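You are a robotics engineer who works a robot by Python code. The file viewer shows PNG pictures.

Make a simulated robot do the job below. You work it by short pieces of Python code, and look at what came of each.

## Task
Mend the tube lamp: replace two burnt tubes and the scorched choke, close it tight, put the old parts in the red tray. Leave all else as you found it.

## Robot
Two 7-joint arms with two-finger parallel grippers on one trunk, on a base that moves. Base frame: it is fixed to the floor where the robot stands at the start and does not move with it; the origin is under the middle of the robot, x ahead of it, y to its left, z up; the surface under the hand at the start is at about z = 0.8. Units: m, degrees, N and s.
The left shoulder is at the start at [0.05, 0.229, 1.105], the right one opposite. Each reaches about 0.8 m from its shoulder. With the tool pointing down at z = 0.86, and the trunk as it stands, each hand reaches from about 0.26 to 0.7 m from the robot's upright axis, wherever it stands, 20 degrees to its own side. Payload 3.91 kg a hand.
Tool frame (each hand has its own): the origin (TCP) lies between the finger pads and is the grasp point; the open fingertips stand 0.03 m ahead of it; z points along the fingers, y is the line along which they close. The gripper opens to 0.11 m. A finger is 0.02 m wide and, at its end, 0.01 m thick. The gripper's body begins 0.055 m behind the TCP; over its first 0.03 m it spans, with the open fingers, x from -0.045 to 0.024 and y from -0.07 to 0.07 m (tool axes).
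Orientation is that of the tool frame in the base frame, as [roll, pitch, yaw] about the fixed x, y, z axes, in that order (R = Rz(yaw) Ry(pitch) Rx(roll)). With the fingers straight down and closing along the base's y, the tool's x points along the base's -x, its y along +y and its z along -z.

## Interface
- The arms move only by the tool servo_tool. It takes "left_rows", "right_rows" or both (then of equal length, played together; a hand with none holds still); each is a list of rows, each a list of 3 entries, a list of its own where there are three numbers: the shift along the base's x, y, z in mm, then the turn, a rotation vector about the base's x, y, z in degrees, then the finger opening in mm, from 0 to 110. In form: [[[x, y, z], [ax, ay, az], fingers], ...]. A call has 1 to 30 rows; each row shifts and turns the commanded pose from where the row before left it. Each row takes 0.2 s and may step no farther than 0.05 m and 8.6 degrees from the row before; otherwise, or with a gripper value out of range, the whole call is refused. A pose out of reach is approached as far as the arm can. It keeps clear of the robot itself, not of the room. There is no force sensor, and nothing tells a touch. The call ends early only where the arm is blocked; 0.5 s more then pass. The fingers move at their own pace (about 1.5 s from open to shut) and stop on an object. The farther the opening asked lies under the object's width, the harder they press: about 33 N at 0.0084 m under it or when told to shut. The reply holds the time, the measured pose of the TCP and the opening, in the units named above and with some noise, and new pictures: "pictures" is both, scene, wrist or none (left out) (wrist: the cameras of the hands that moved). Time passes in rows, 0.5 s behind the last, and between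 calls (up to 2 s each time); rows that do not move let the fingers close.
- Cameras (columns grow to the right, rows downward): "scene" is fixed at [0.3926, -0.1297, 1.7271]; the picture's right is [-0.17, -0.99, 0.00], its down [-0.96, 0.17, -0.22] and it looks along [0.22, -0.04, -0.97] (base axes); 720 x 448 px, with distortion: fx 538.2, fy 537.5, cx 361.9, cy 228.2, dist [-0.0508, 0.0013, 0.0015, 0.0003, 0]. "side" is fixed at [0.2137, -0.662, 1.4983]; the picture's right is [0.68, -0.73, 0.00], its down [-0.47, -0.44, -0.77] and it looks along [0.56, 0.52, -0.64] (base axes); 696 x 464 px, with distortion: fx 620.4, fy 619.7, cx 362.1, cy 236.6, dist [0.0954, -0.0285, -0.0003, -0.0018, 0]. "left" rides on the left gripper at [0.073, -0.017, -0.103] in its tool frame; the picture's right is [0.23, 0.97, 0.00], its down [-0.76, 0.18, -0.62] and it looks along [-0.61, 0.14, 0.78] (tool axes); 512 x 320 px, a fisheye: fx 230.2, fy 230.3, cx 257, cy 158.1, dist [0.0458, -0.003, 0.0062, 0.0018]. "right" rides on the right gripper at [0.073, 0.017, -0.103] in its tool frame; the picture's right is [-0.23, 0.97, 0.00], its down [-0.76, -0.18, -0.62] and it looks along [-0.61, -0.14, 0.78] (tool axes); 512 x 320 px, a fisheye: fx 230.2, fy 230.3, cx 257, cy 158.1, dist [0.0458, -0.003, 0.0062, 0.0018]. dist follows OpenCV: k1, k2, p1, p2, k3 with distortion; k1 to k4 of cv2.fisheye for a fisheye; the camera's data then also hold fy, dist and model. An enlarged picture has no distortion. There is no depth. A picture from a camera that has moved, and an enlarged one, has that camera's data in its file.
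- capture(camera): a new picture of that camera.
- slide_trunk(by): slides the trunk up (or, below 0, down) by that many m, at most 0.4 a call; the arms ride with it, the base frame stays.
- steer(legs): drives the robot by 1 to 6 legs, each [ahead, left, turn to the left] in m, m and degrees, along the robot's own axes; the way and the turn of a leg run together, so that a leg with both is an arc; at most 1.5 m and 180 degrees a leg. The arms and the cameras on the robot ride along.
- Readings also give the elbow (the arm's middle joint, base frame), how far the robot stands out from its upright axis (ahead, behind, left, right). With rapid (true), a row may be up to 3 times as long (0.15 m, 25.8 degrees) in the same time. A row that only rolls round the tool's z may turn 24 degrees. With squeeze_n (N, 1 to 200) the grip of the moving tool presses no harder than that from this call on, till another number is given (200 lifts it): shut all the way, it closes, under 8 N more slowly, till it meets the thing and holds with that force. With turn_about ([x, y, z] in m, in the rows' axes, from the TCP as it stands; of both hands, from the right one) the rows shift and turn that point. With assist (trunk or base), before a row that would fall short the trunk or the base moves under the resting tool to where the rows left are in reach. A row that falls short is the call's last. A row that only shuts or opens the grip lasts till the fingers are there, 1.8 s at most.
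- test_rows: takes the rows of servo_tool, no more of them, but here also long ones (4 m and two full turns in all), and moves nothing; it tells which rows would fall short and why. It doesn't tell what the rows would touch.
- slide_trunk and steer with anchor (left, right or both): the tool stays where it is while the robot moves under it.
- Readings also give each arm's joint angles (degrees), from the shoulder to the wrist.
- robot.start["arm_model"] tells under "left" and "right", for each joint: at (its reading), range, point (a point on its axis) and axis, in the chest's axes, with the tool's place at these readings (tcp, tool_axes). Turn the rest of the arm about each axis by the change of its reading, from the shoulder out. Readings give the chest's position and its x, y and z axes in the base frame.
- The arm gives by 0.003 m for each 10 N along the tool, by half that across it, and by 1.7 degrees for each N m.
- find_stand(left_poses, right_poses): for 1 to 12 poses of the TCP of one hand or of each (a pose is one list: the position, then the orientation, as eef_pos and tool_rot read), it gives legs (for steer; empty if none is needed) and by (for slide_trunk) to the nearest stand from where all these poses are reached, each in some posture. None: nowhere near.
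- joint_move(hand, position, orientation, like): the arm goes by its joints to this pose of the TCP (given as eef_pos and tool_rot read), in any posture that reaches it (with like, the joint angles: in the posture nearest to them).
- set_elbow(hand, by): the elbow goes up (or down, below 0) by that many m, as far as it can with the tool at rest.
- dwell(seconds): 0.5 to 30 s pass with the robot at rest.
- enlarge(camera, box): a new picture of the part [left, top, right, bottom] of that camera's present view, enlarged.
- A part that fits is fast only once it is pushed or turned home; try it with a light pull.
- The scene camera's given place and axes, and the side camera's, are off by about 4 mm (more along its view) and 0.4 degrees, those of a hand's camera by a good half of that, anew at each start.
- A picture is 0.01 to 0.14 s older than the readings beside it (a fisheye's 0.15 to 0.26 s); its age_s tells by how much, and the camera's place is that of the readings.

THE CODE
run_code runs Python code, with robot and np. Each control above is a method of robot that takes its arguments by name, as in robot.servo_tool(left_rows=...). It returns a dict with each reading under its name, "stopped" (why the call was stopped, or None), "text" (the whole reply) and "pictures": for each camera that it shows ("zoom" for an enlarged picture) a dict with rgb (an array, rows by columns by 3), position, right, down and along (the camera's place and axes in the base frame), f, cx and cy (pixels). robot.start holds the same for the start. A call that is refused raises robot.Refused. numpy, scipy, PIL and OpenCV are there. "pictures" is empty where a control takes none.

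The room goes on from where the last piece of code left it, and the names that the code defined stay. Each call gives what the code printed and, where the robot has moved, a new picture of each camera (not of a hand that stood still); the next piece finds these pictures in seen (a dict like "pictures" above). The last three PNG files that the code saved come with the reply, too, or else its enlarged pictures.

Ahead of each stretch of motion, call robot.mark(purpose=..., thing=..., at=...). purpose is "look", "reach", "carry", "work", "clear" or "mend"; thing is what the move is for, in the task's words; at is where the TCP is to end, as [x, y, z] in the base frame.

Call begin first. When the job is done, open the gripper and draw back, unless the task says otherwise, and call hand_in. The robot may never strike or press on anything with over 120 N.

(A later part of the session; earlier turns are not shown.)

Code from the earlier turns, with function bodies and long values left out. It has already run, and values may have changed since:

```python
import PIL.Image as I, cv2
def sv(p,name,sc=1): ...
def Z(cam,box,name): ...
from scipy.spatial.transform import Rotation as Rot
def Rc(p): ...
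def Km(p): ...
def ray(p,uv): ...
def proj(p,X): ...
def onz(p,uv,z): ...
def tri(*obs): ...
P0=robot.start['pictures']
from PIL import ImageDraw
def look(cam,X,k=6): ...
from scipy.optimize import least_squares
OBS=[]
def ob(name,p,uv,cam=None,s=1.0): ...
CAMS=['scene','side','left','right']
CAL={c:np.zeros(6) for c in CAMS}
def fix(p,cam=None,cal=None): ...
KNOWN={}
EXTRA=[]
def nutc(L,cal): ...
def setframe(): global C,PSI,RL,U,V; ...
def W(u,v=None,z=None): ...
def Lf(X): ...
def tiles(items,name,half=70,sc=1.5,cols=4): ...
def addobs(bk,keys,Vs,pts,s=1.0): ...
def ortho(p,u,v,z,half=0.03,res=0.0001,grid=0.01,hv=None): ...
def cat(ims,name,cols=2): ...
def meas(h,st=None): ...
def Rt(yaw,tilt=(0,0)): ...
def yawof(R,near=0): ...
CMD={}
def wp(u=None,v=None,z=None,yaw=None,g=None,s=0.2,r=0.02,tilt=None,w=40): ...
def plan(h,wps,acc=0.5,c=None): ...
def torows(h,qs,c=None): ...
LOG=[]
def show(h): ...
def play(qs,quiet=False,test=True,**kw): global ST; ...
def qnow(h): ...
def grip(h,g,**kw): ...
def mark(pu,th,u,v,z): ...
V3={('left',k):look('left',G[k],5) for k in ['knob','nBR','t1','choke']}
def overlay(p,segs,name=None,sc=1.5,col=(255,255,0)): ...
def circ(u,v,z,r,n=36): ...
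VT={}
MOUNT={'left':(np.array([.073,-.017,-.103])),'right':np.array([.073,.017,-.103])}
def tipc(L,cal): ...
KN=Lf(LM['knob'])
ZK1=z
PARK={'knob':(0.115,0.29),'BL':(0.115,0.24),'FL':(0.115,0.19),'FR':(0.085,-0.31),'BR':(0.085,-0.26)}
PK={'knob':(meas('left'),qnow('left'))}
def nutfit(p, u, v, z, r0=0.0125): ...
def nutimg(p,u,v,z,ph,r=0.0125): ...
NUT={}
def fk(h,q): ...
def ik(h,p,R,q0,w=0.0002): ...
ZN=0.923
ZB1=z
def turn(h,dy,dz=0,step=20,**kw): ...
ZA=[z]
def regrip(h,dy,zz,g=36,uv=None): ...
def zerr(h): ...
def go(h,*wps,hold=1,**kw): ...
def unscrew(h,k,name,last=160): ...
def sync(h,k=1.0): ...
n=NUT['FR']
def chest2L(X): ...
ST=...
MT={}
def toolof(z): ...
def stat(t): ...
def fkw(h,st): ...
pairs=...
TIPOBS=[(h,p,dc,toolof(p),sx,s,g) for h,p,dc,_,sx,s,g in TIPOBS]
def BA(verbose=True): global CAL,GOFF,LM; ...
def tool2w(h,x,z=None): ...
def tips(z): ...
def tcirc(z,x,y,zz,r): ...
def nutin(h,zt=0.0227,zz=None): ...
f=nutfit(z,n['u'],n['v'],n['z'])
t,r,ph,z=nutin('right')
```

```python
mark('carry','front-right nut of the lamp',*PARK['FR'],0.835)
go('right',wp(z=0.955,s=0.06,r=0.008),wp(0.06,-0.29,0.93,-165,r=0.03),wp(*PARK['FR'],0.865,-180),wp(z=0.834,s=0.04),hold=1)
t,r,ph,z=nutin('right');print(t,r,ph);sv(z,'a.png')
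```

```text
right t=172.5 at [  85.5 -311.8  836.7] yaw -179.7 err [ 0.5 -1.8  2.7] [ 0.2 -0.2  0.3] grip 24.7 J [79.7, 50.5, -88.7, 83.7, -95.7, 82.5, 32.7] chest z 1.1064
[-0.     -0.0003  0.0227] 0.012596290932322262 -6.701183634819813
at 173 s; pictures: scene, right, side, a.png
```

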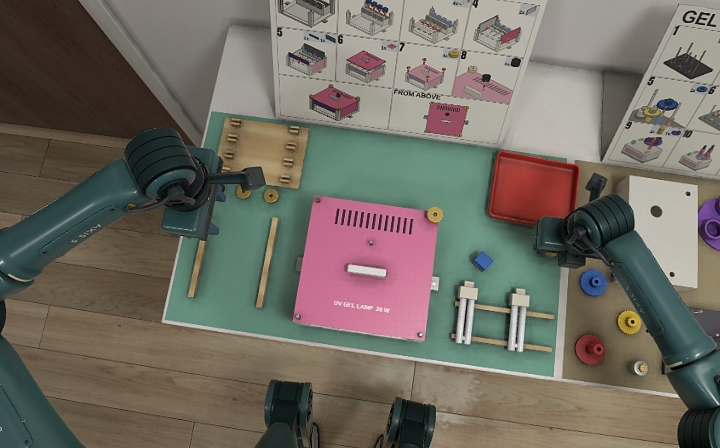

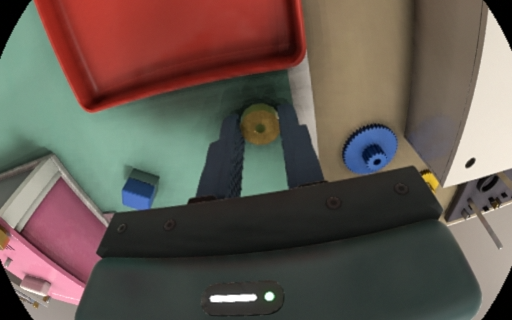

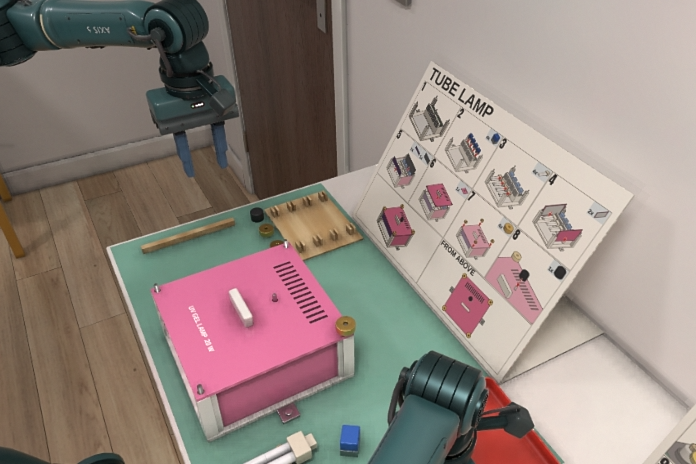

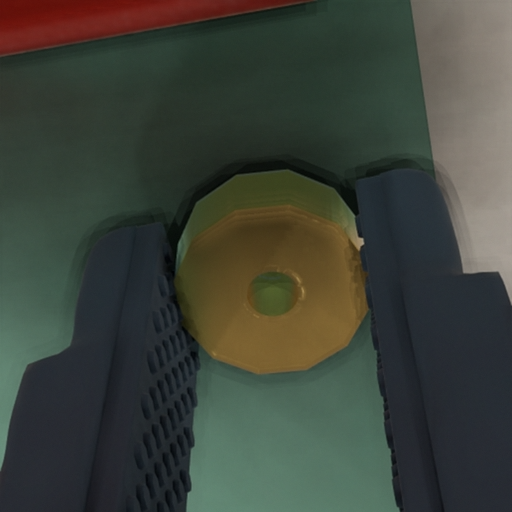

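```python
SL1=Z('side',[140,225,365,450],'b.png');SL1['cam']='side'
SC1=Z('scene',[280,185,455,350],'c.png');SC1['cam']='scene'
PK['FR']=(meas('right'),qnow('right'))
mark('clear','front-right nut of the lamp',*PARK['FR'],0.88)
grip('right',40)
n=NUT['BR']
mark('reach','back-right nut of the lamp',n['u'],n['v'],ZN)
go('right',wp(z=0.89,s=0.15),wp(0.09,-0.24,0.955,-215,r=0.03),wp(n['u'],n['v'],0.955,-285,r=0.015),wp(z=0.94,s=0.06),hold=2)
def relnut(h,n):
    z=look(h,W(n['u'],n['v'],n['z']),5);f=nutfit(z,n['u'],n['v'],n['z']);d=np.array(f[:2])-Lf(toolof(z)[0])[:2]
    print('nut',np.round(f,4),'minus tool',(d*1000).round(1),'tool z',toolof(z)[0][2]);overlay(z,[circ(f[0],f[1],n['z'],0.013)]+tips(z),'a.png',1);return d,f,z
d,f,z=relnut('right',n)
```

```text
right t=173.3 at [  85.4 -311.8  836.7] yaw -179.7 err [ 0.4 -1.8  2.7] [ 0.2 -0.2  0.3] grip 39.7 J [79.7, 50.6, -88.6, 83.7, -95.7, 82.5, 32.7] chest z 1.1064
right t=177.4 at [ 96.9 -95.4 942.5] yaw -284.9 err [ 1.5 -0.7  2.5] [0.  0.  0.1] grip 39.7 J [89.8, 22.3, -85.7, 78.3, -90.9, 94.2, 160.5] chest z 1.109
nut [ 0.0973 -0.0948  0.0125  8.1163] minus tool [-0.9  0.3] tool z 0.9414257020677698
at 177 s; pictures: scene, right, side, b.png, c.png, a.png
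```

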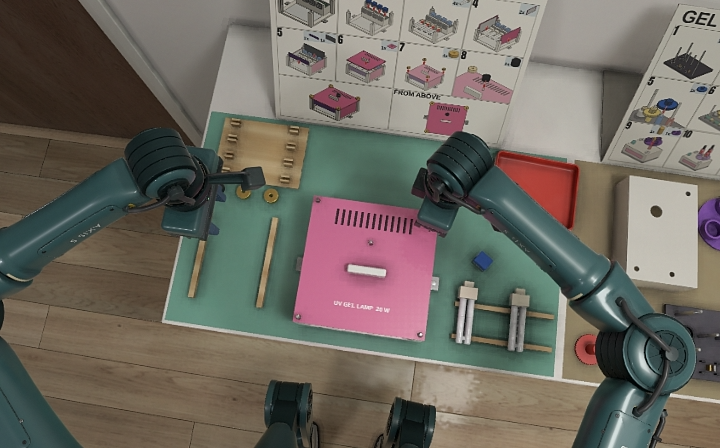

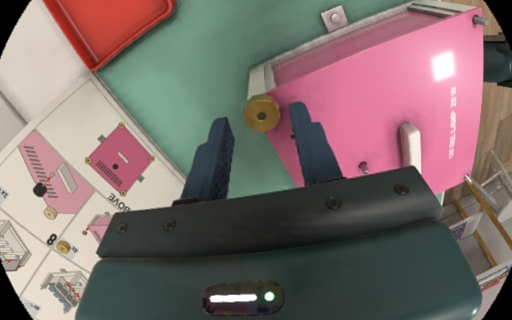

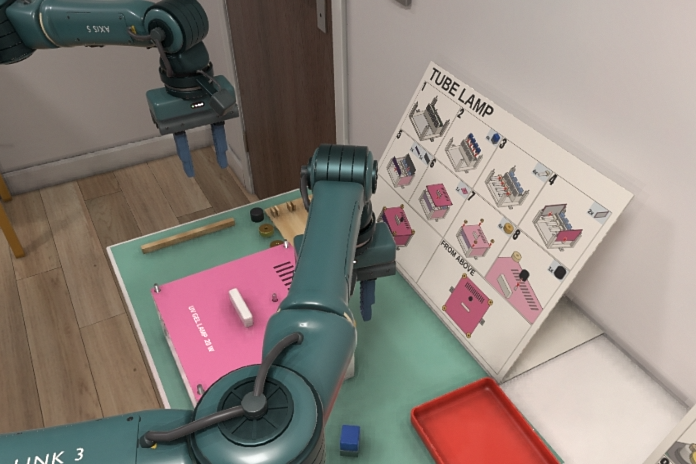

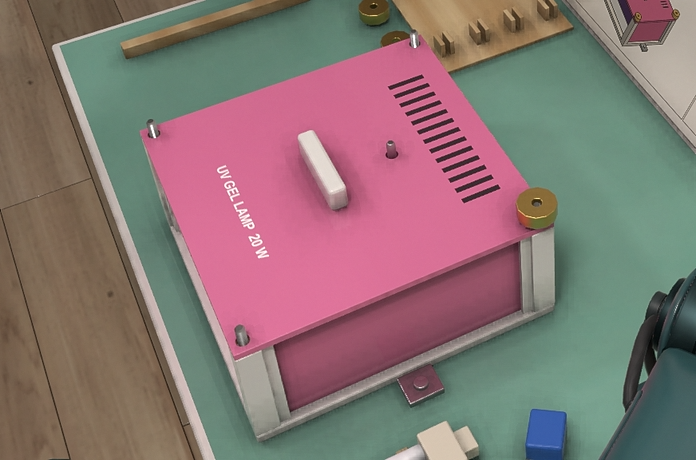

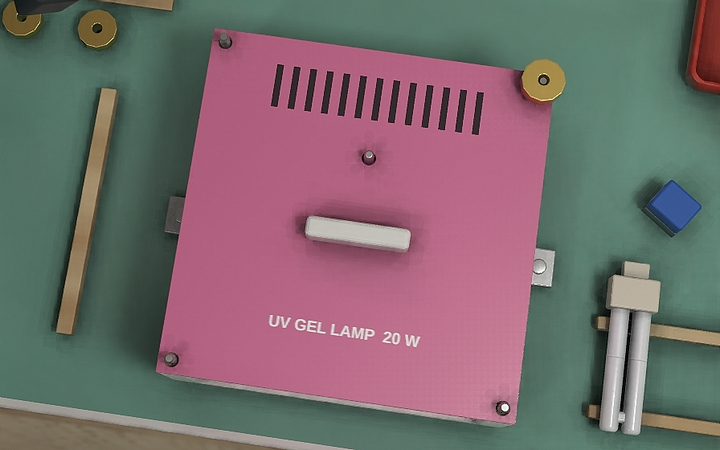

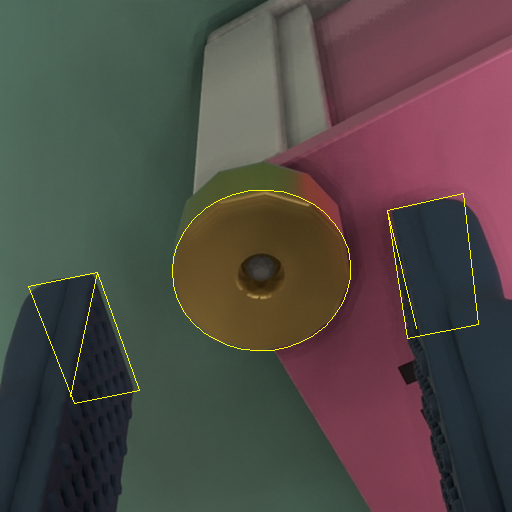

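```python
def setat(h,u=None,v=None,z=None):
    x=Lf(CMD[h]['p'])
    for i,a in enumerate((u,v,z)):
        if a is not None: x[i]=a
    CMD[h]['p']=W(x)
setat('right',n['u']-d[0],n['v']-d[1],0.9418)
unscrew('right','BR','back-right nut of the lamp',last=165)
t,r,ph,z=nutin('right');print(t,r,ph);sv(z,'a.png')
```

```text
right t=179.4 at [ 96.1 -95.5 923.1] yaw -284.9 err [ 0.7 -0.8  0.1] [0.  0.  0.1] grip 36.7 J [88.1, 22.6, -86.5, 79.1, -92.1, 92.5, 160.8] chest z 1.109
right t=180.0 at [ 96.1 -94.3 922.4] yaw -285.0 err [ 0.7  0.5 -0.6] [-0. -0. -0.] grip 24.0 J [88.1, 22.6, -86.5, 79.1, -92.2, 92.4, 160.8] chest z 1.109
right t=183.8 at [ 96.2 -95.7 924.4] yaw 45.4 err [ 0.9 -1.   0.4] [ 0.2 -0.1  0.4] grip 23.2 J [88.8, 23.0, -87.4, 79.4, -91.4, 91.7, -169.4] chest z 1.109
right t=188.6 at [ 94.5 -95.3 925. ] yaw -285.0 err [-0.8 -0.6  1. ] [-0.1 -0.3 -0. ] grip 24.6 J [87.3, 22.8, -85.2, 79.5, -93.4, 93.1, 161.1] chest z 1.1107
right t=192.2 at [ 96.3 -95.5 925.5] yaw 45.1 err [ 0.9 -0.7  0.5] [ 0.2 -0.1  0.1] grip 24.3 J [88.6, 22.9, -87.1, 79.3, -91.6, 92.0, -169.1] chest z 1.1107
right t=197.1 at [ 95.2 -95.3 926.5] yaw -285.0 err [-0.2 -0.6  1.5] [ 0.1 -0.  -0. ] grip 25.0 J [88.7, 22.7, -86.6, 79.1, -91.7, 92.6, 161.0] chest z 1.1082
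right t=200.7 at [ 96.1 -95.1 926.6] yaw 45.0 err [ 0.8 -0.4  0.6] [ 0.3 -0.1 -0. ] grip 24.7 J [89.8, 23.0, -88.0, 79.6, -90.6, 91.5, -169.0] chest z 1.109
right t=205.6 at [ 95.8 -94.8 927.7] yaw -285.0 err [ 0.5 -0.   1.7] [ 0.2 -0.1 -0. ] grip 23.3 J [88.7, 22.8, -86.2, 79.3, -91.9, 92.7, 161.0] chest z 1.1087
right t=209.2 at [ 96.3 -94.2 928.2] yaw 45.2 err [0.9 0.5 1.2] [-0.  -0.   0.2] grip 23.3 J [89.2, 22.7, -87.4, 79.1, -91.2, 92.1, -169.3] chest z 1.1099
right t=214.2 at [ 95.8 -96.9 928.3] yaw -285.1 err [ 0.4 -2.2  1.3] [-0.1 -0.4 -0.1] grip 24.5 J [88.9, 22.9, -86.5, 79.5, -91.9, 92.7, 161.2] chest z 1.1092
right t=216.4 at [ 95.4 -94.8 933.2] yaw -119.9 err [ 0.1 -0.1  1.7] [ 0.1 -0.2  0.1] grip 24.5 J [89.4, 22.8, -86.4, 79.3, -91.2, 93.0, -4.0] chest z 1.1092
[-0.0019 -0.0001  0.0227] 0.012241622202148257 9.407752677671255
at 216 s; pictures: scene, right, side, a.png
```

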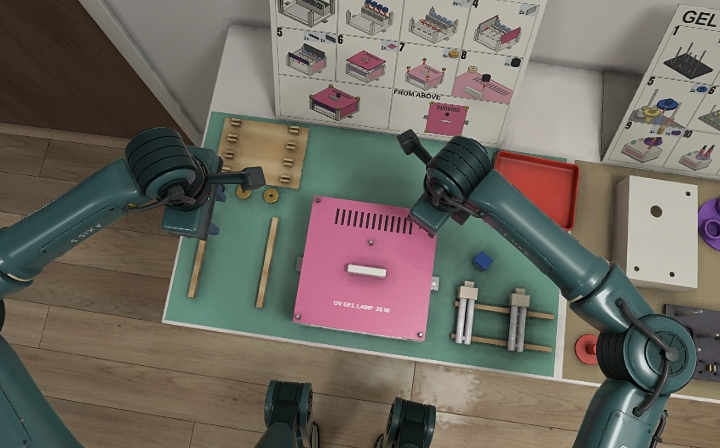

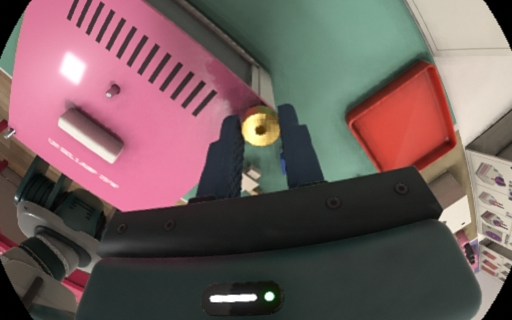

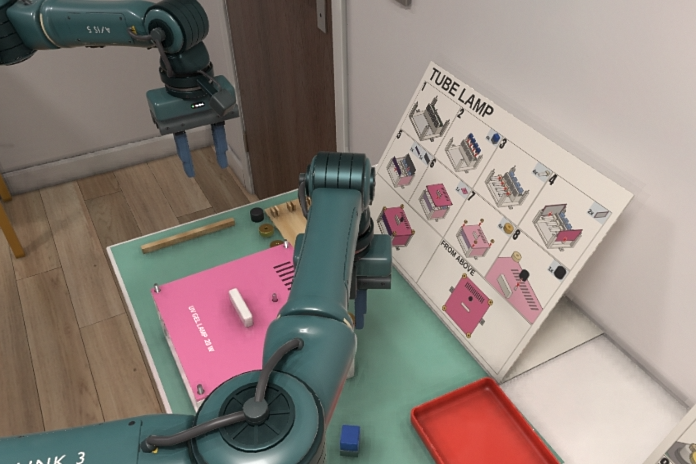

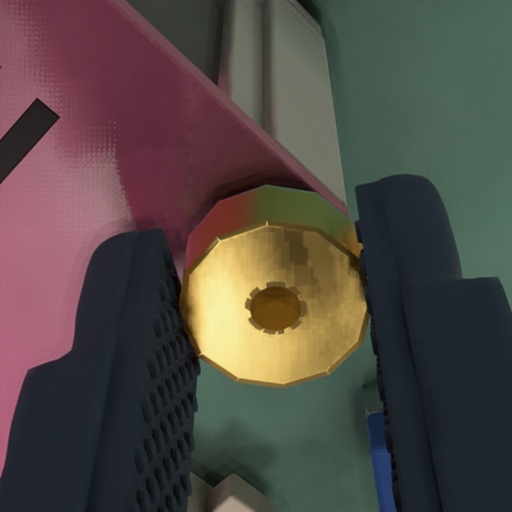

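```python
setat('right',z=0.9328)
mark('carry','back-right nut of the lamp',*PARK['BR'],0.835)
go('right',wp(z=0.955,s=0.06,r=0.008),wp(0.09,-0.24,0.94,-165,r=0.03),wp(*PARK['BR'],0.865,-180),wp(z=0.8345,s=0.04),hold=1)
PK['BR']=(meas('right'),qnow('right'))
mark('clear','back-right nut of the lamp',0.03,-0.28,1.0)
grip('right',40)
HU=-0.0100
mark('reach','handle of the lamp lid',HU,0,0.922)
ql=plan('left',[wp(HU,0.02,0.99,90,34,r=0.03),wp(HU,0,0.942,s=0.08)])
qr=plan('right',[wp(z=0.89,s=0.15),wp(0.03,-0.28,1.0,-90,r=0.03)])
play({'left':ql+[ql[-1]]*2,'right':qr})
z=look('left',W(HU,0,0.9),3)
def rect(u0,u1,v0,v1,z): return W([[u0,v0,z],[u1,v0,z],[u1,v1,z],[u0,v1,z],[u0,v0,z]])
overlay(z,[rect(HU-.006,HU+.006,-.03,.03,0.905)]+tips(z),'a.png',1.5);print(Lf(toolof(z)[0]))
```

```text
right t=219.9 at [  83.9 -260.3  835.5] yaw -180.1 err [-1.1 -0.3  1. ] [-0.1  0.1 -0.1] grip 24.5 J [78.4, 45.1, -88.7, 85.2, -97.6, 82.6, 40.2] chest z 1.1137
right t=220.5 at [  83.9 -260.3  835.5] yaw -180.1 err [-1.1 -0.3  1. ] [-0.1  0.1 -0.1] grip 39.5 J [78.4, 45.1, -88.7, 85.2, -97.7, 82.6, 40.2] chest z 1.1137
left t=224.1 at [-11.6   1.1 943.9] yaw 90.4 err [-1.6  1.1  1.9] [-0.1  0.1  0.4] grip 33.8 J [93.7, 16.4, -89.1, 97.1, -86.2, 91.3, -8.4] chest z 1.1048
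right t=224.1 at [  29.4 -279.2 1001.2] yaw -90.0 err [-0.6  0.8  1.2] [-0.2  0.2 -0. ] grip 39.5 J [93.6, 54.7, -79.1, 99.8, -85.5, 103.5, -44.8] chest z 1.1048
[-0.0111  0.001   0.9441]
at 224 s; pictures: scene, right, left, side, a.png
```

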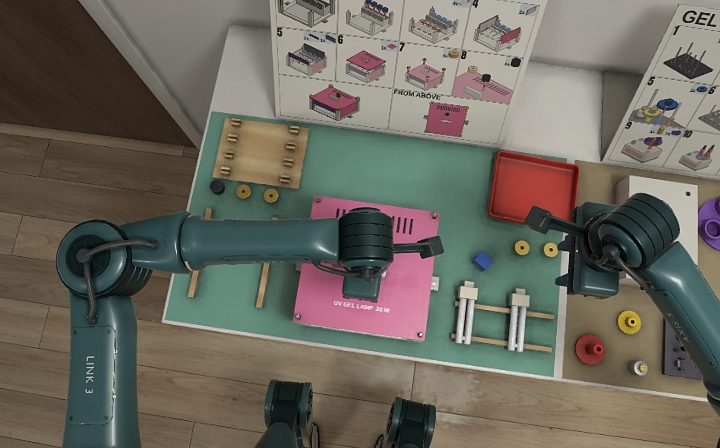

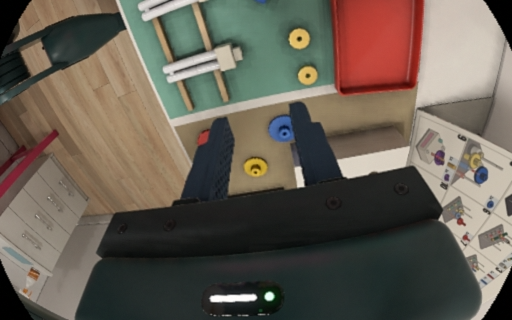

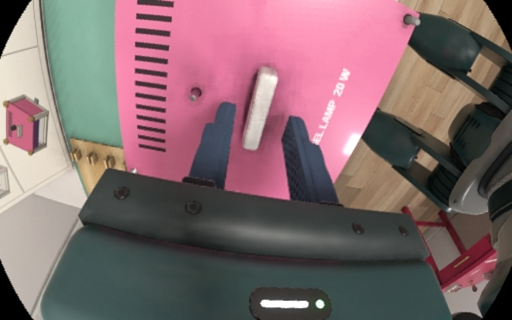

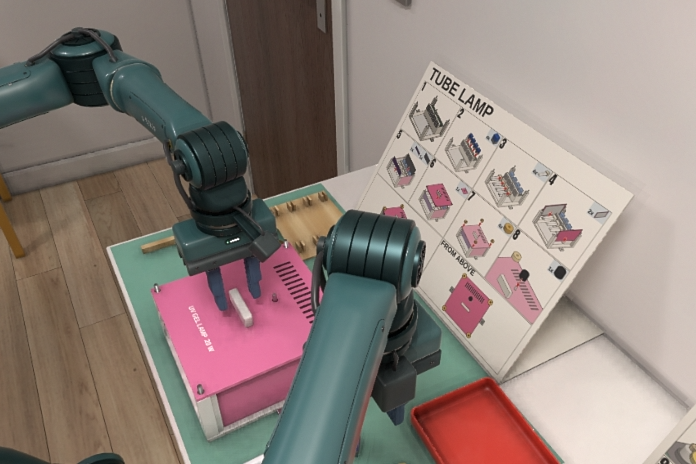

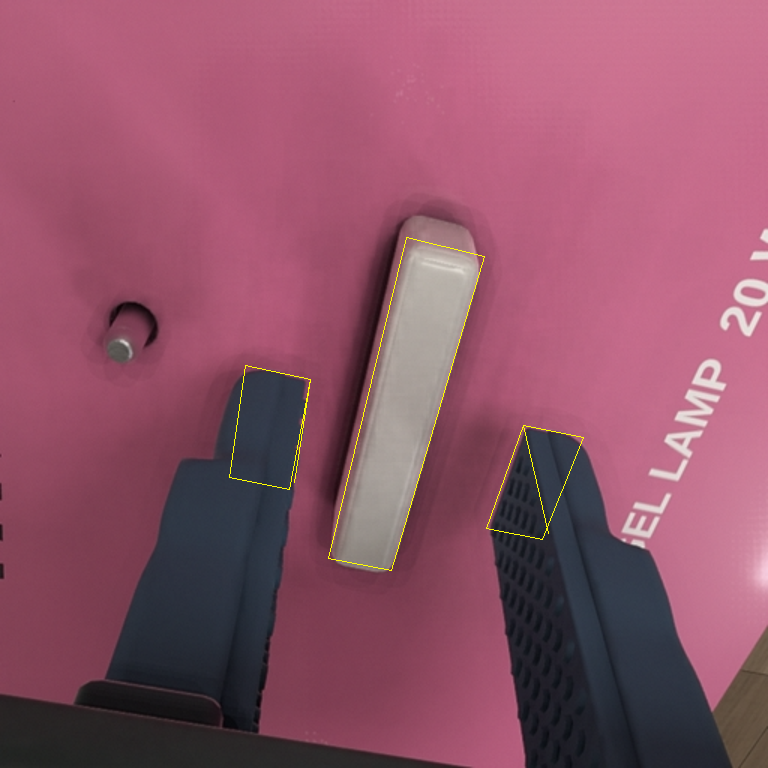

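```python
setat('left',-0.0112,0.0009,0.9436)
go('left',wp(HU,0,0.922,g=28,s=0.04))
grip('left',0)
LIDG=(meas('left'),qnow('left'))
mark('work','lamp lid',HU,0,0.945)
go('left',wp(z=0.945,s=0.025),hold=2)
LIDUP=(meas('left'),qnow('left'))
LV={k:look('left',X,5) for k,X in dict(shaft=W(KN[0],0,0.91),FR=W(-0.095,-0.095,0.91),BR=W(0.095,-0.095,0.91)).items()}
cat([I.fromarray(v['rgb']) for v in LV.values()],'a.png',3)
```

```text
left t=225.8 at [ -8.3   1.1 922.4] yaw 90.4 err [1.7 1.1 0.4] [-0.1  0.1  0.4] grip 28.8 J [91.7, 16.1, -90.7, 96.7, -88.3, 89.5, -8.6] chest z 1.1048
left t=226.6 at [ -8.4   1.1 922.5] yaw 90.4 err [1.6 1.1 0.5] [-0.1  0.1  0.4] grip 11.5 J [91.7, 16.1, -90.7, 96.7, -88.3, 89.6, -8.6] chest z 1.1048
left t=228.5 at [ -9.1   0.4 944.3] yaw 90.4 err [ 0.9  0.4 -0.7] [-0.1  0.1  0.4] grip 11.4 J [93.6, 16.0, -89.0, 96.3, -86.2, 91.5, -8.9] chest z 1.1048
at 229 s; pictures: scene, left, side, a.png
```

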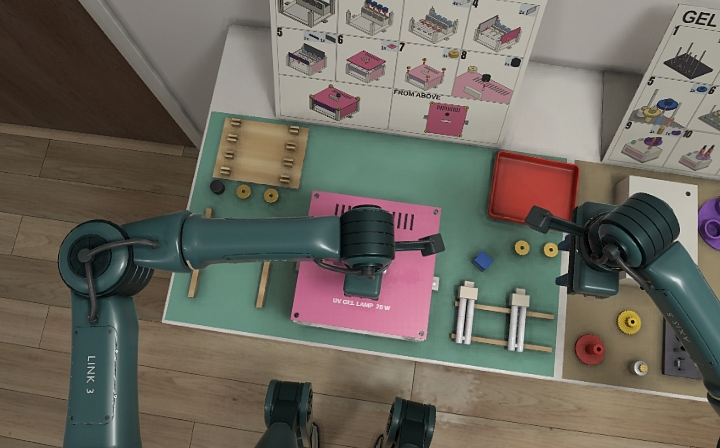

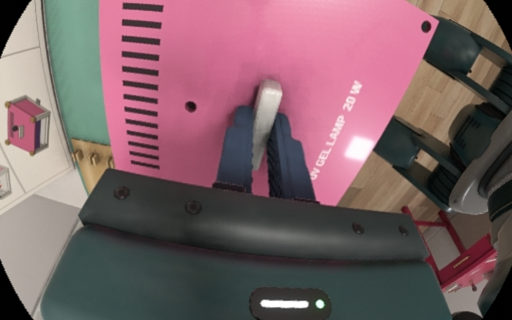

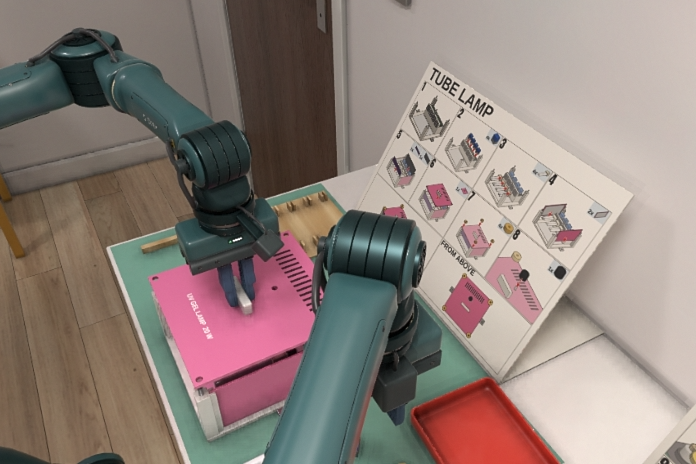

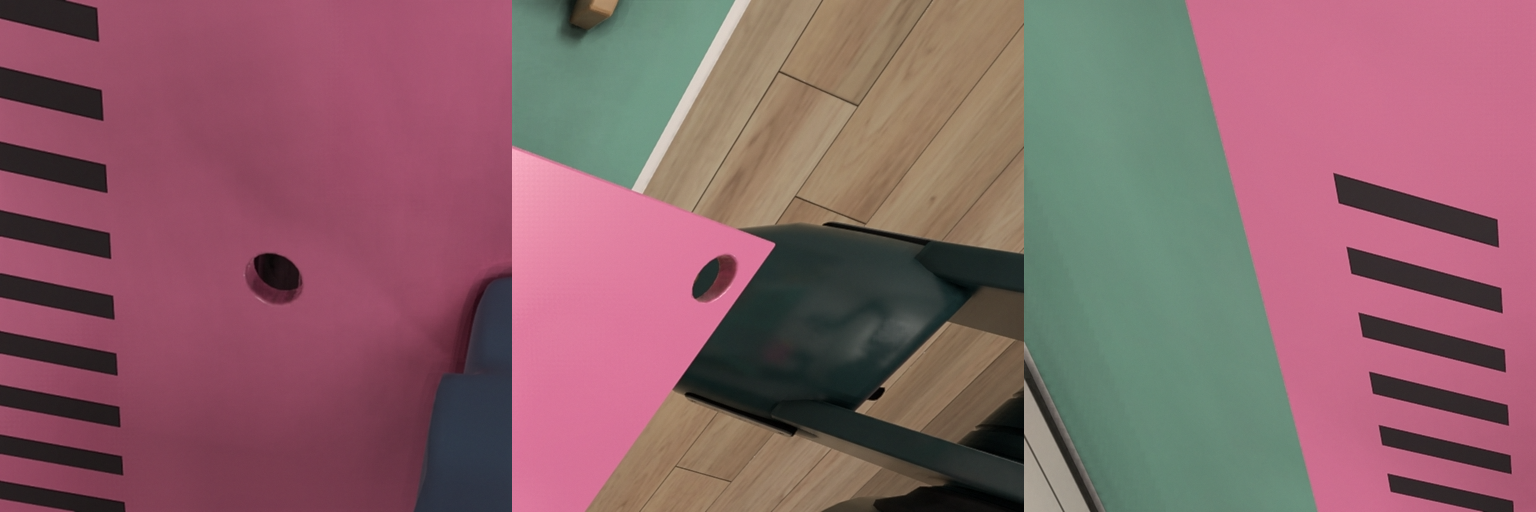

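```python
LIDPIC=Z('scene',[280,180,455,345],'c.png');LIDPIC['cam']='scene'
mark('carry','lamp lid',HU-0.015,0.245,0.93)
go('left',wp(HU,0.03,0.96,s=0.12),wp(HU-0.015,0.245,0.95,s=0.18),wp(z=0.93,s=0.1))
IN1=Z('scene',[285,190,450,345],'a.png');IN1['cam']='scene'
IN2=Z('side',[140,225,365,450],'b.png');IN2['cam']='side'
ortho(IN1,0,0,0.865,half=0.11,res=0.0002).save('c.png')
```

```text
left t=231.0 at [-20.9 244.1 931.2] yaw 90.4 err [ 4.1 -0.9  1.2] [-0.1  0.1  0.4] grip 11.4 J [90.8, 59.6, -88.2, 116.0, -88.4, 92.1, -32.7] chest z 1.1066
at 231 s; pictures: scene, left, side, a.png, b.png, c.png
```

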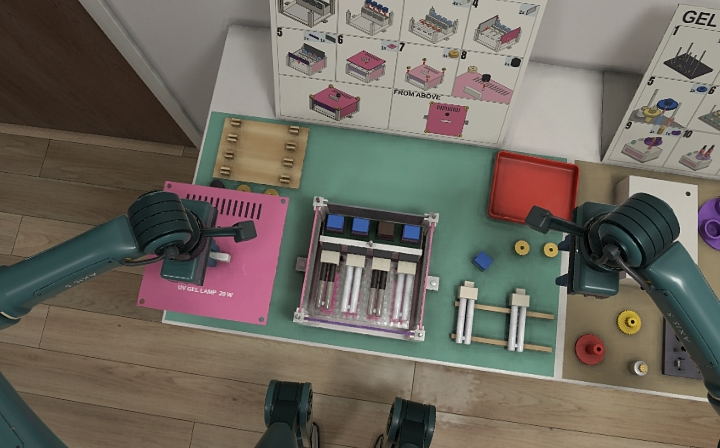

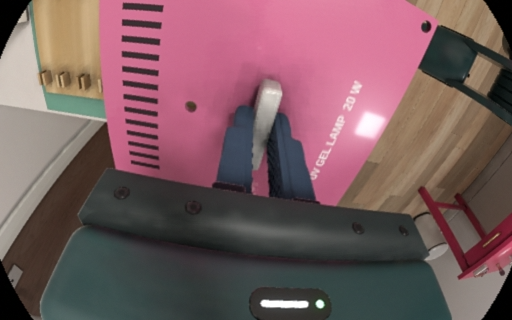

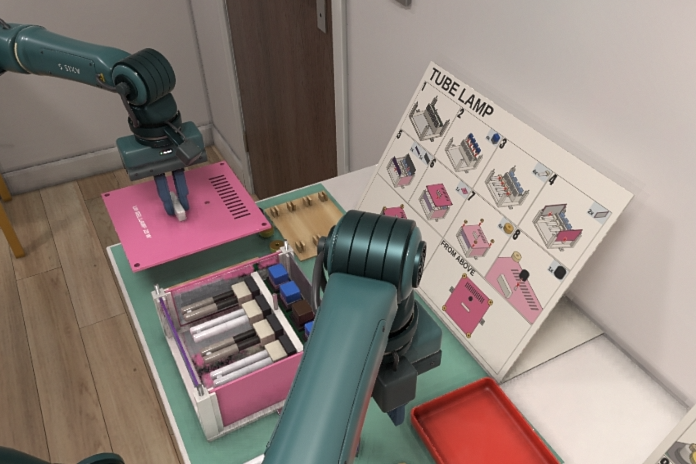

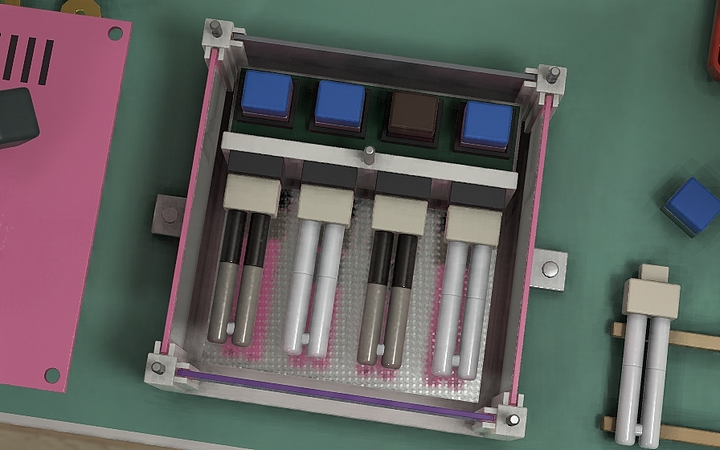

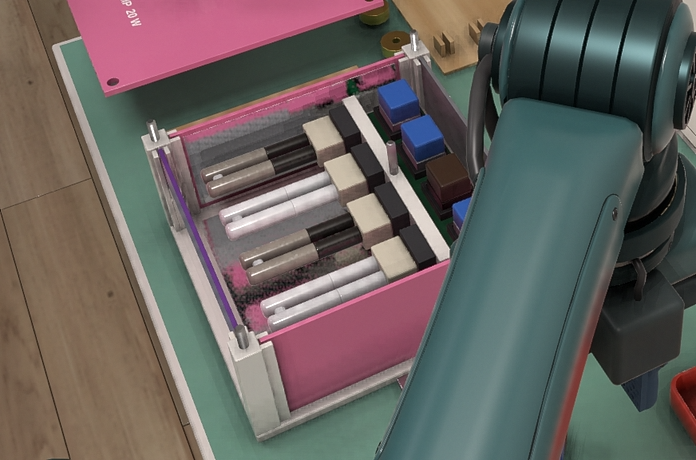

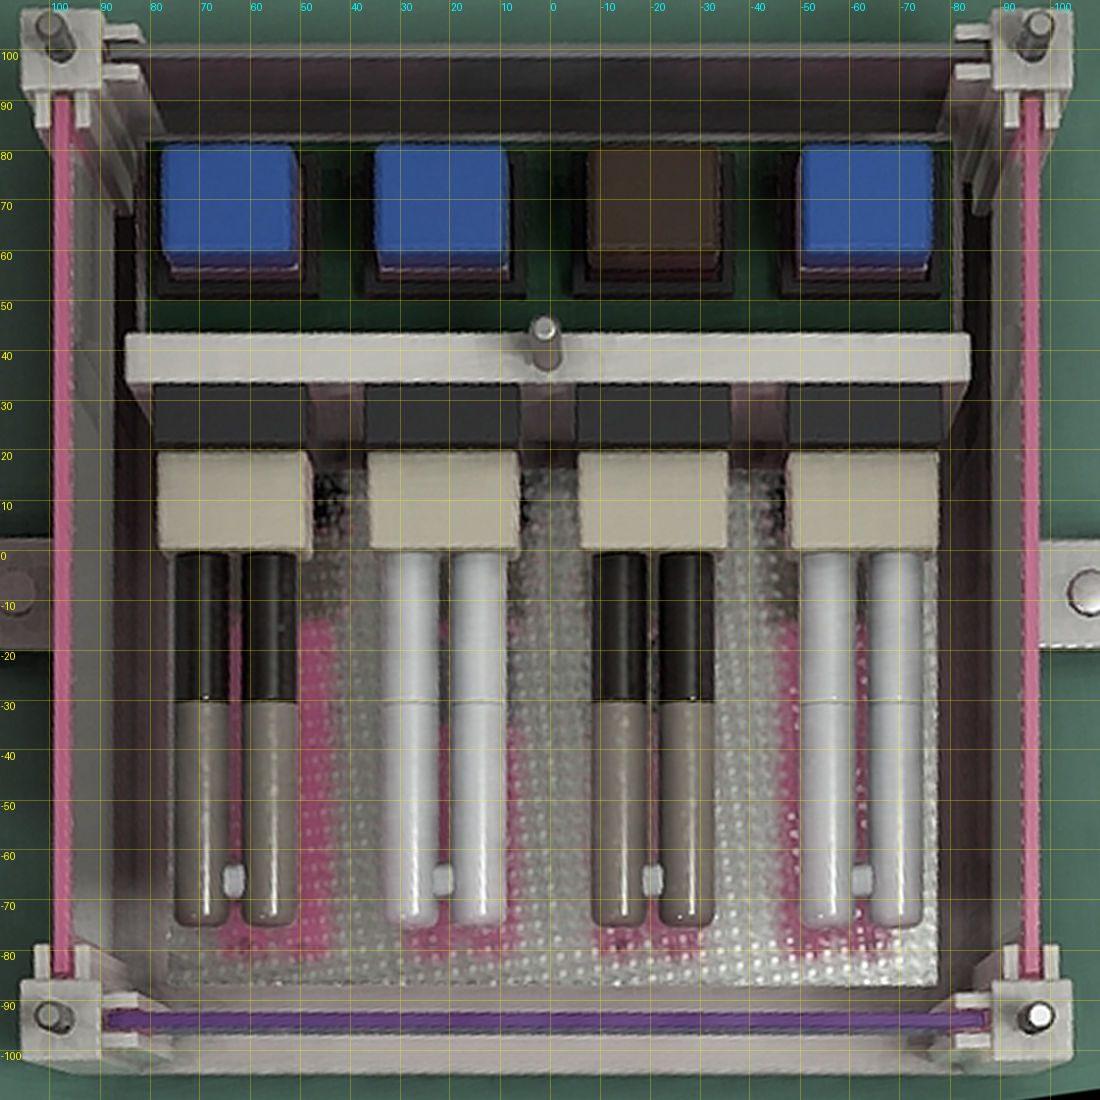

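```python
a=look('scene',W(0.01,-0.0,0.86),5);b=look('side',W(0.01,0.0,0.86),5);INa,INb=a,b
cat([ortho(p,0.01,0.02,0.865,half=0.08,hv=0.07,res=0.0002) for p in (a,b)],'a.png')
overlay(b,[],'b.png',1.6)
c=look('scene',W(-0.04,-0.22,0.82),5);SPc=c
ortho(c,-0.02,-0.22,0.8245,half=0.09,hv=0.08,res=0.00018).save('c.png')
```

```text
at 231 s; pictures: a.png, b.png, c.png
```

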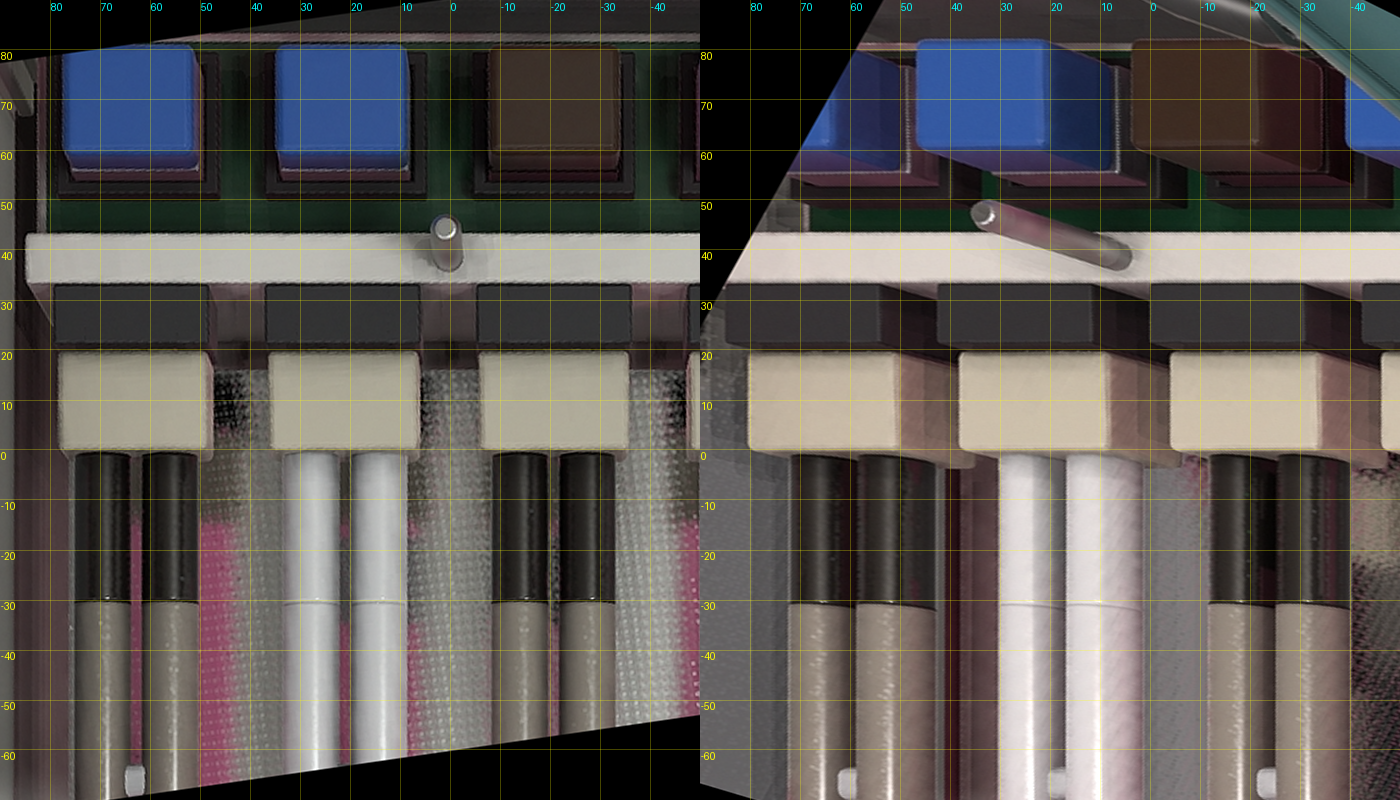

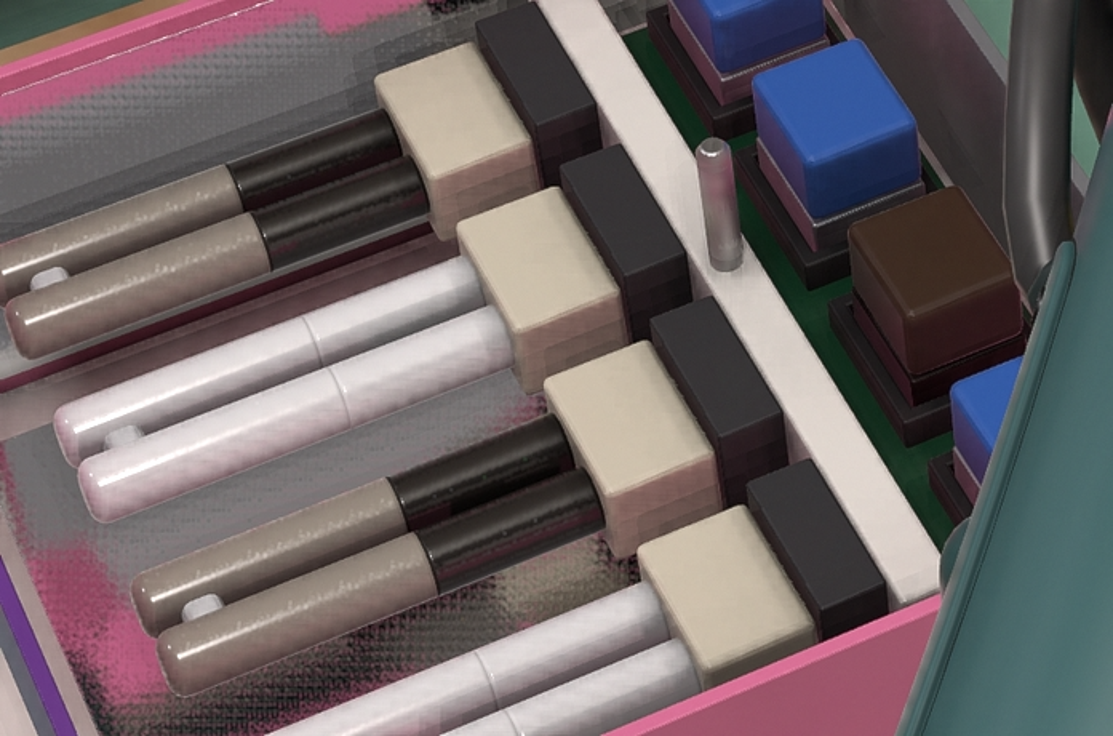

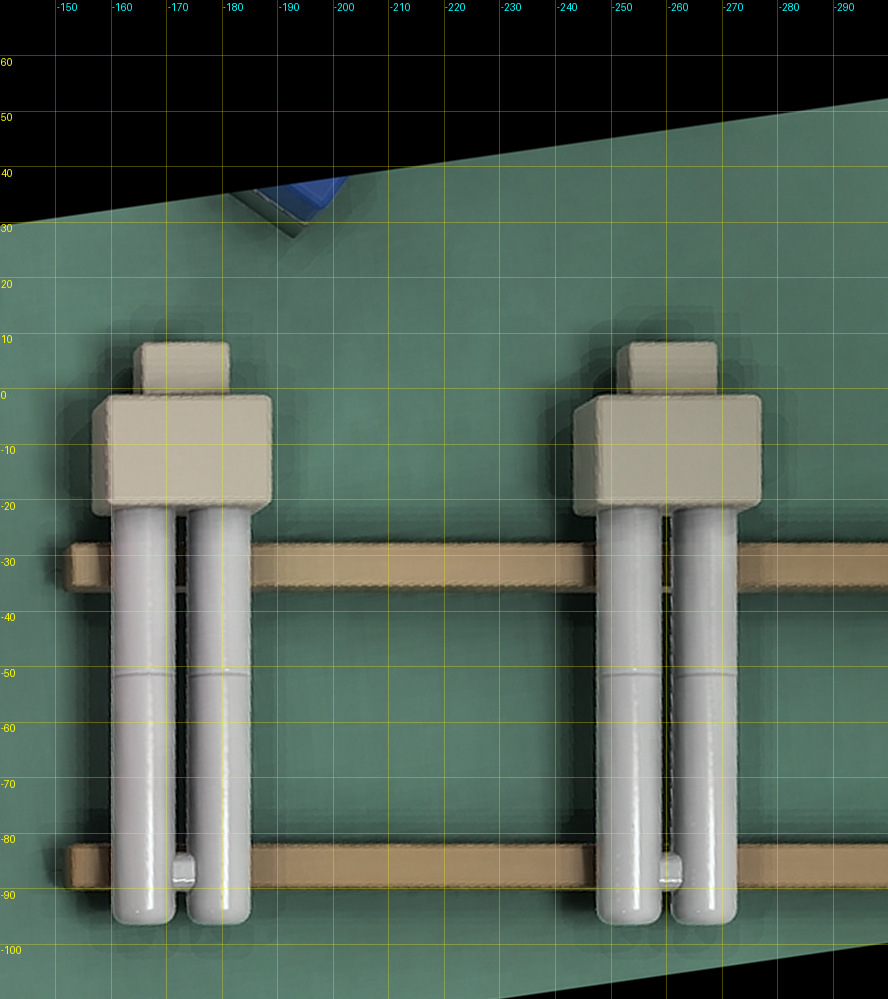

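```python
def planeimg(p,O,ex,ey,xr,yr,res=0.0001,grid=0.005,gam=1):
    # rectify picture p on the plane O+x*ex+y*ey; x grows to the right, y downward
    xs=np.arange(xr[0],xr[1],res)+res/2;ys=np.arange(yr[0],yr[1],res)+res/2
    A,B=np.meshgrid(xs,ys);X=O+A.reshape(-1,1)*ex+B.reshape(-1,1)*ey
    uv=proj(fix(p),X).astype(np.float32).reshape(len(ys),len(xs),2);rgb=p['rgb']
    if gam!=1: rgb=((rgb/255.)**gam*255).astype(np.uint8)
    im=I.fromarray(cv2.remap(rgb,uv[...,0],uv[...,1],cv2.INTER_CUBIC));d=ImageDraw.Draw(im,'RGBA')
    if grid:
        for g in np.arange(np.ceil(xr[0]/grid),xr[1]/grid)*grid: x=(g-xr[0])/res;d.line([x,0,x,len(ys)],fill=(255,255,0,70));d.text((x+1,1),f'{g*1000:.0f}',fill=(0,255,255))
        for g in np.arange(np.ceil(yr[0]/grid),yr[1]/grid)*grid: y=(g-yr[0])/res;d.line([0,y,len(xs),y],fill=(255,255,0,70));d.text((1,y),f'{g*1000:.0f}',fill=(255,255,0))
    return im
z=look('left',tool2w('left',[0,0,0.0]),2.5);p,R=toolof(z)
i1=planeimg(z,p+R@[.01,0,0],R[:,1],R[:,2],(-.035,.035),(-.03,.04),gam=.6)
z2=look('side',tool2w('left',[0,0,0.0]),6)
i2=planeimg(z2,p+R@[.01,0,0],R[:,1],R[:,2],(-.035,.035),(-.03,.04),gam=.6)
cat([i1,i2],'a.png')
z=look('right',tool2w('right',[0,0,0.0]),2.2);p,R=toolof(z)
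planeimg(z,p+R@[.01,0,0],R[:,1],R[:,2],(-.045,.045),(-.03,.04),gam=.6).save('b.png')
```

```text
at 231 s; pictures: a.png, b.png
```

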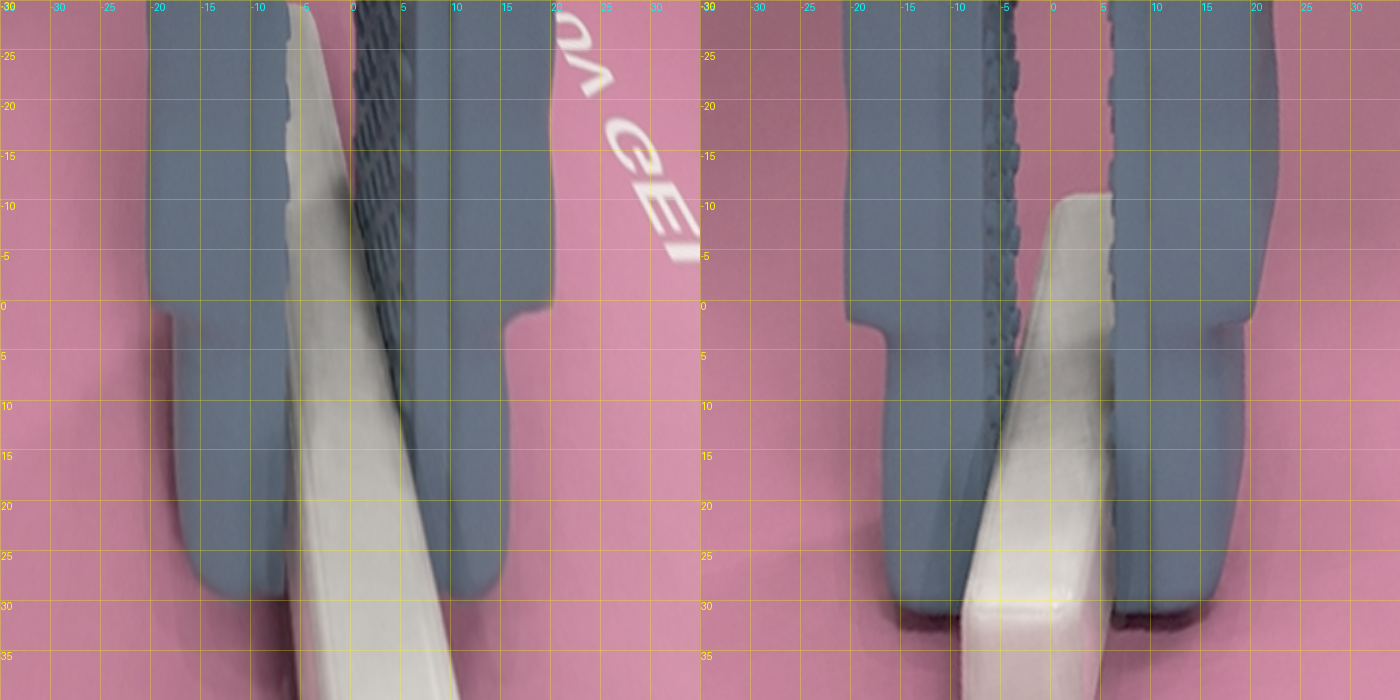

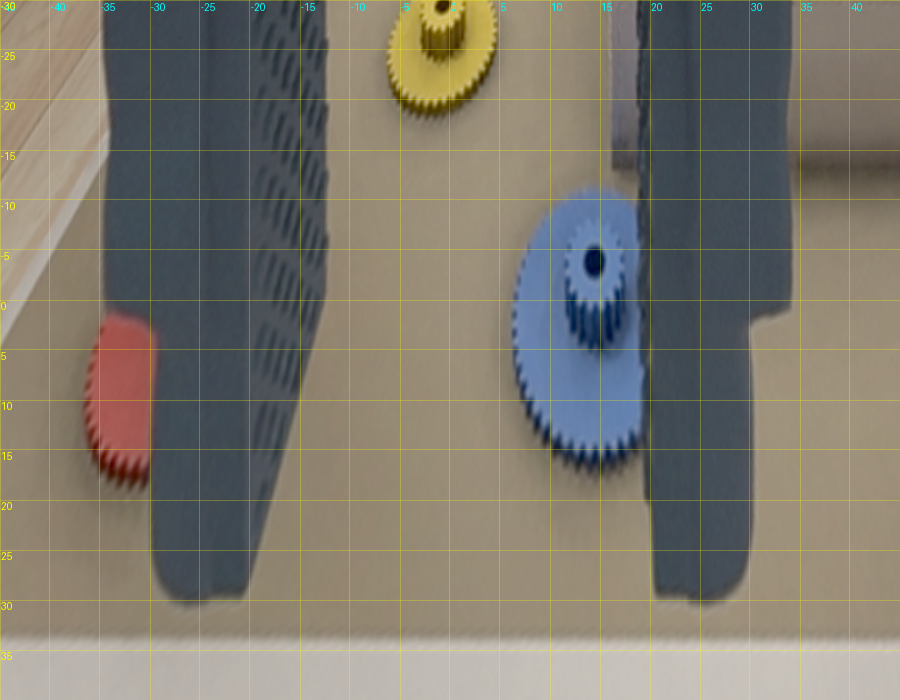

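```python
a=look('scene',W(0.19,-0.275,0.81),3.6);b=look('side',W(0.19,-0.275,0.81),2.6)
cat([ortho(p,0.19,-0.275,0.819,half=0.09,hv=0.095,res=0.0003) for p in (a,b)],'a.png')
CH=Lf(LM['choke']);c=look('scene',LM['choke'],6)
ortho(c,CH[0],CH[1],CH[2],half=0.025,res=0.00008,grid=0.005).save('b.png');print(CH)
```

```text
[ 0.0474 -0.1934  0.8255]
at 231 s; pictures: a.png, b.png
```

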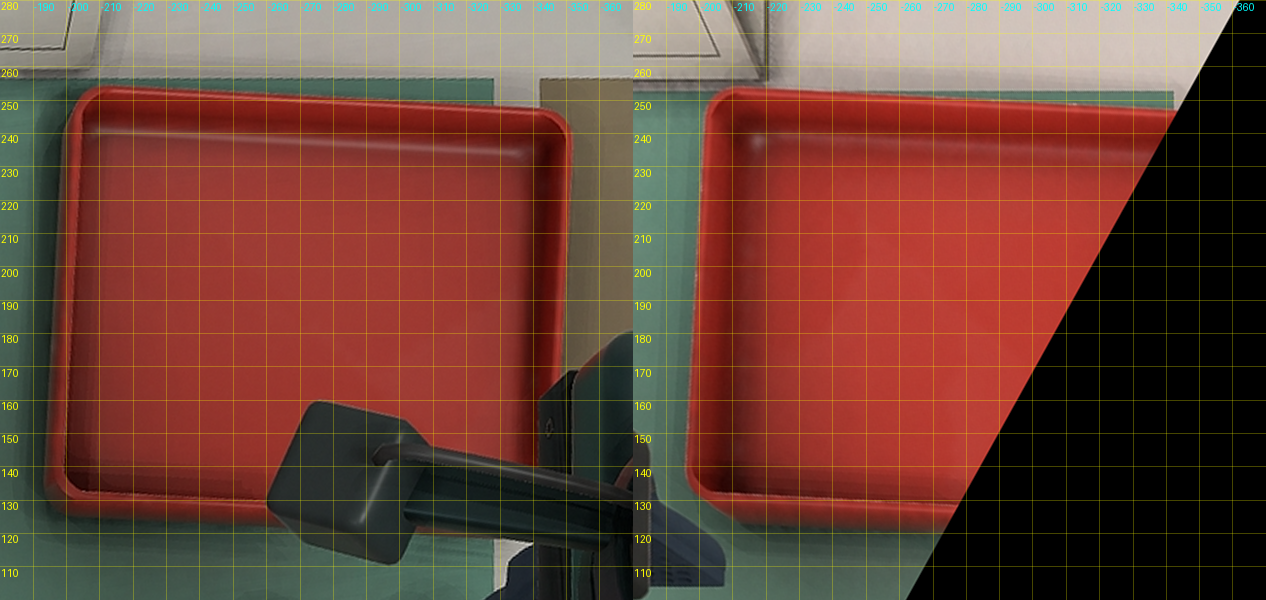

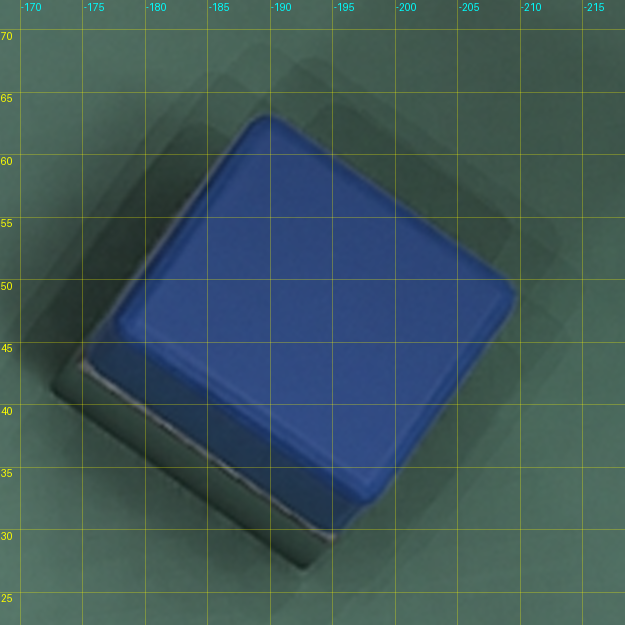

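```python
setat('right',z=Lf(CMD['right']['p'])[2]+0.0008)
TV={1:0.0633,2:0.0213,3:-0.0207,4:-0.0627};TU=-0.0255;TZ=0.8594;ZT=TZ+0.023
qs=plan('right',[wp(TU,TV[1],0.96,-180,31,r=0.03),wp(z=ZT,s=0.08)]);print(robot.test_rows(right_rows=torows('right',qs)[0])['text'])
mark('reach','burnt tube, third from the left',TU,TV[3],ZT)
go('right',wp(TU,TV[3]-0.02,0.97,-175,31,r=0.03),wp(TU,TV[3],0.94,-180),wp(z=0.908,s=0.06),hold=2)
def lookw(h,x=0.02,k=2.0,zt=0.02): return look(h,tool2w(h,[x,0,zt]),k)
z=lookw('right');TP=Lf(toolof(z)[0]);print(TP)
overlay(z,tips(z),'a.png',1.8)
ortho(z,0.0,-0.021,0.8673,half=0.05,hv=0.07,res=0.00012,grid=0.01).save('b.png')
```

```text
every row is in reach
right t=235.1 at [-25.4 -20.2 907.8] yaw -180.0 err [ 0.1  0.5 -0.2] [ 0.2 -0.  -0. ] grip 31.1 J [88.5, 19.6, -90.0, 102.6, -91.4, 89.6, 82.6] chest z 1.1078
[-0.0262 -0.0199  0.9075]
at 235 s; pictures: scene, right, side, a.png, b.png
```

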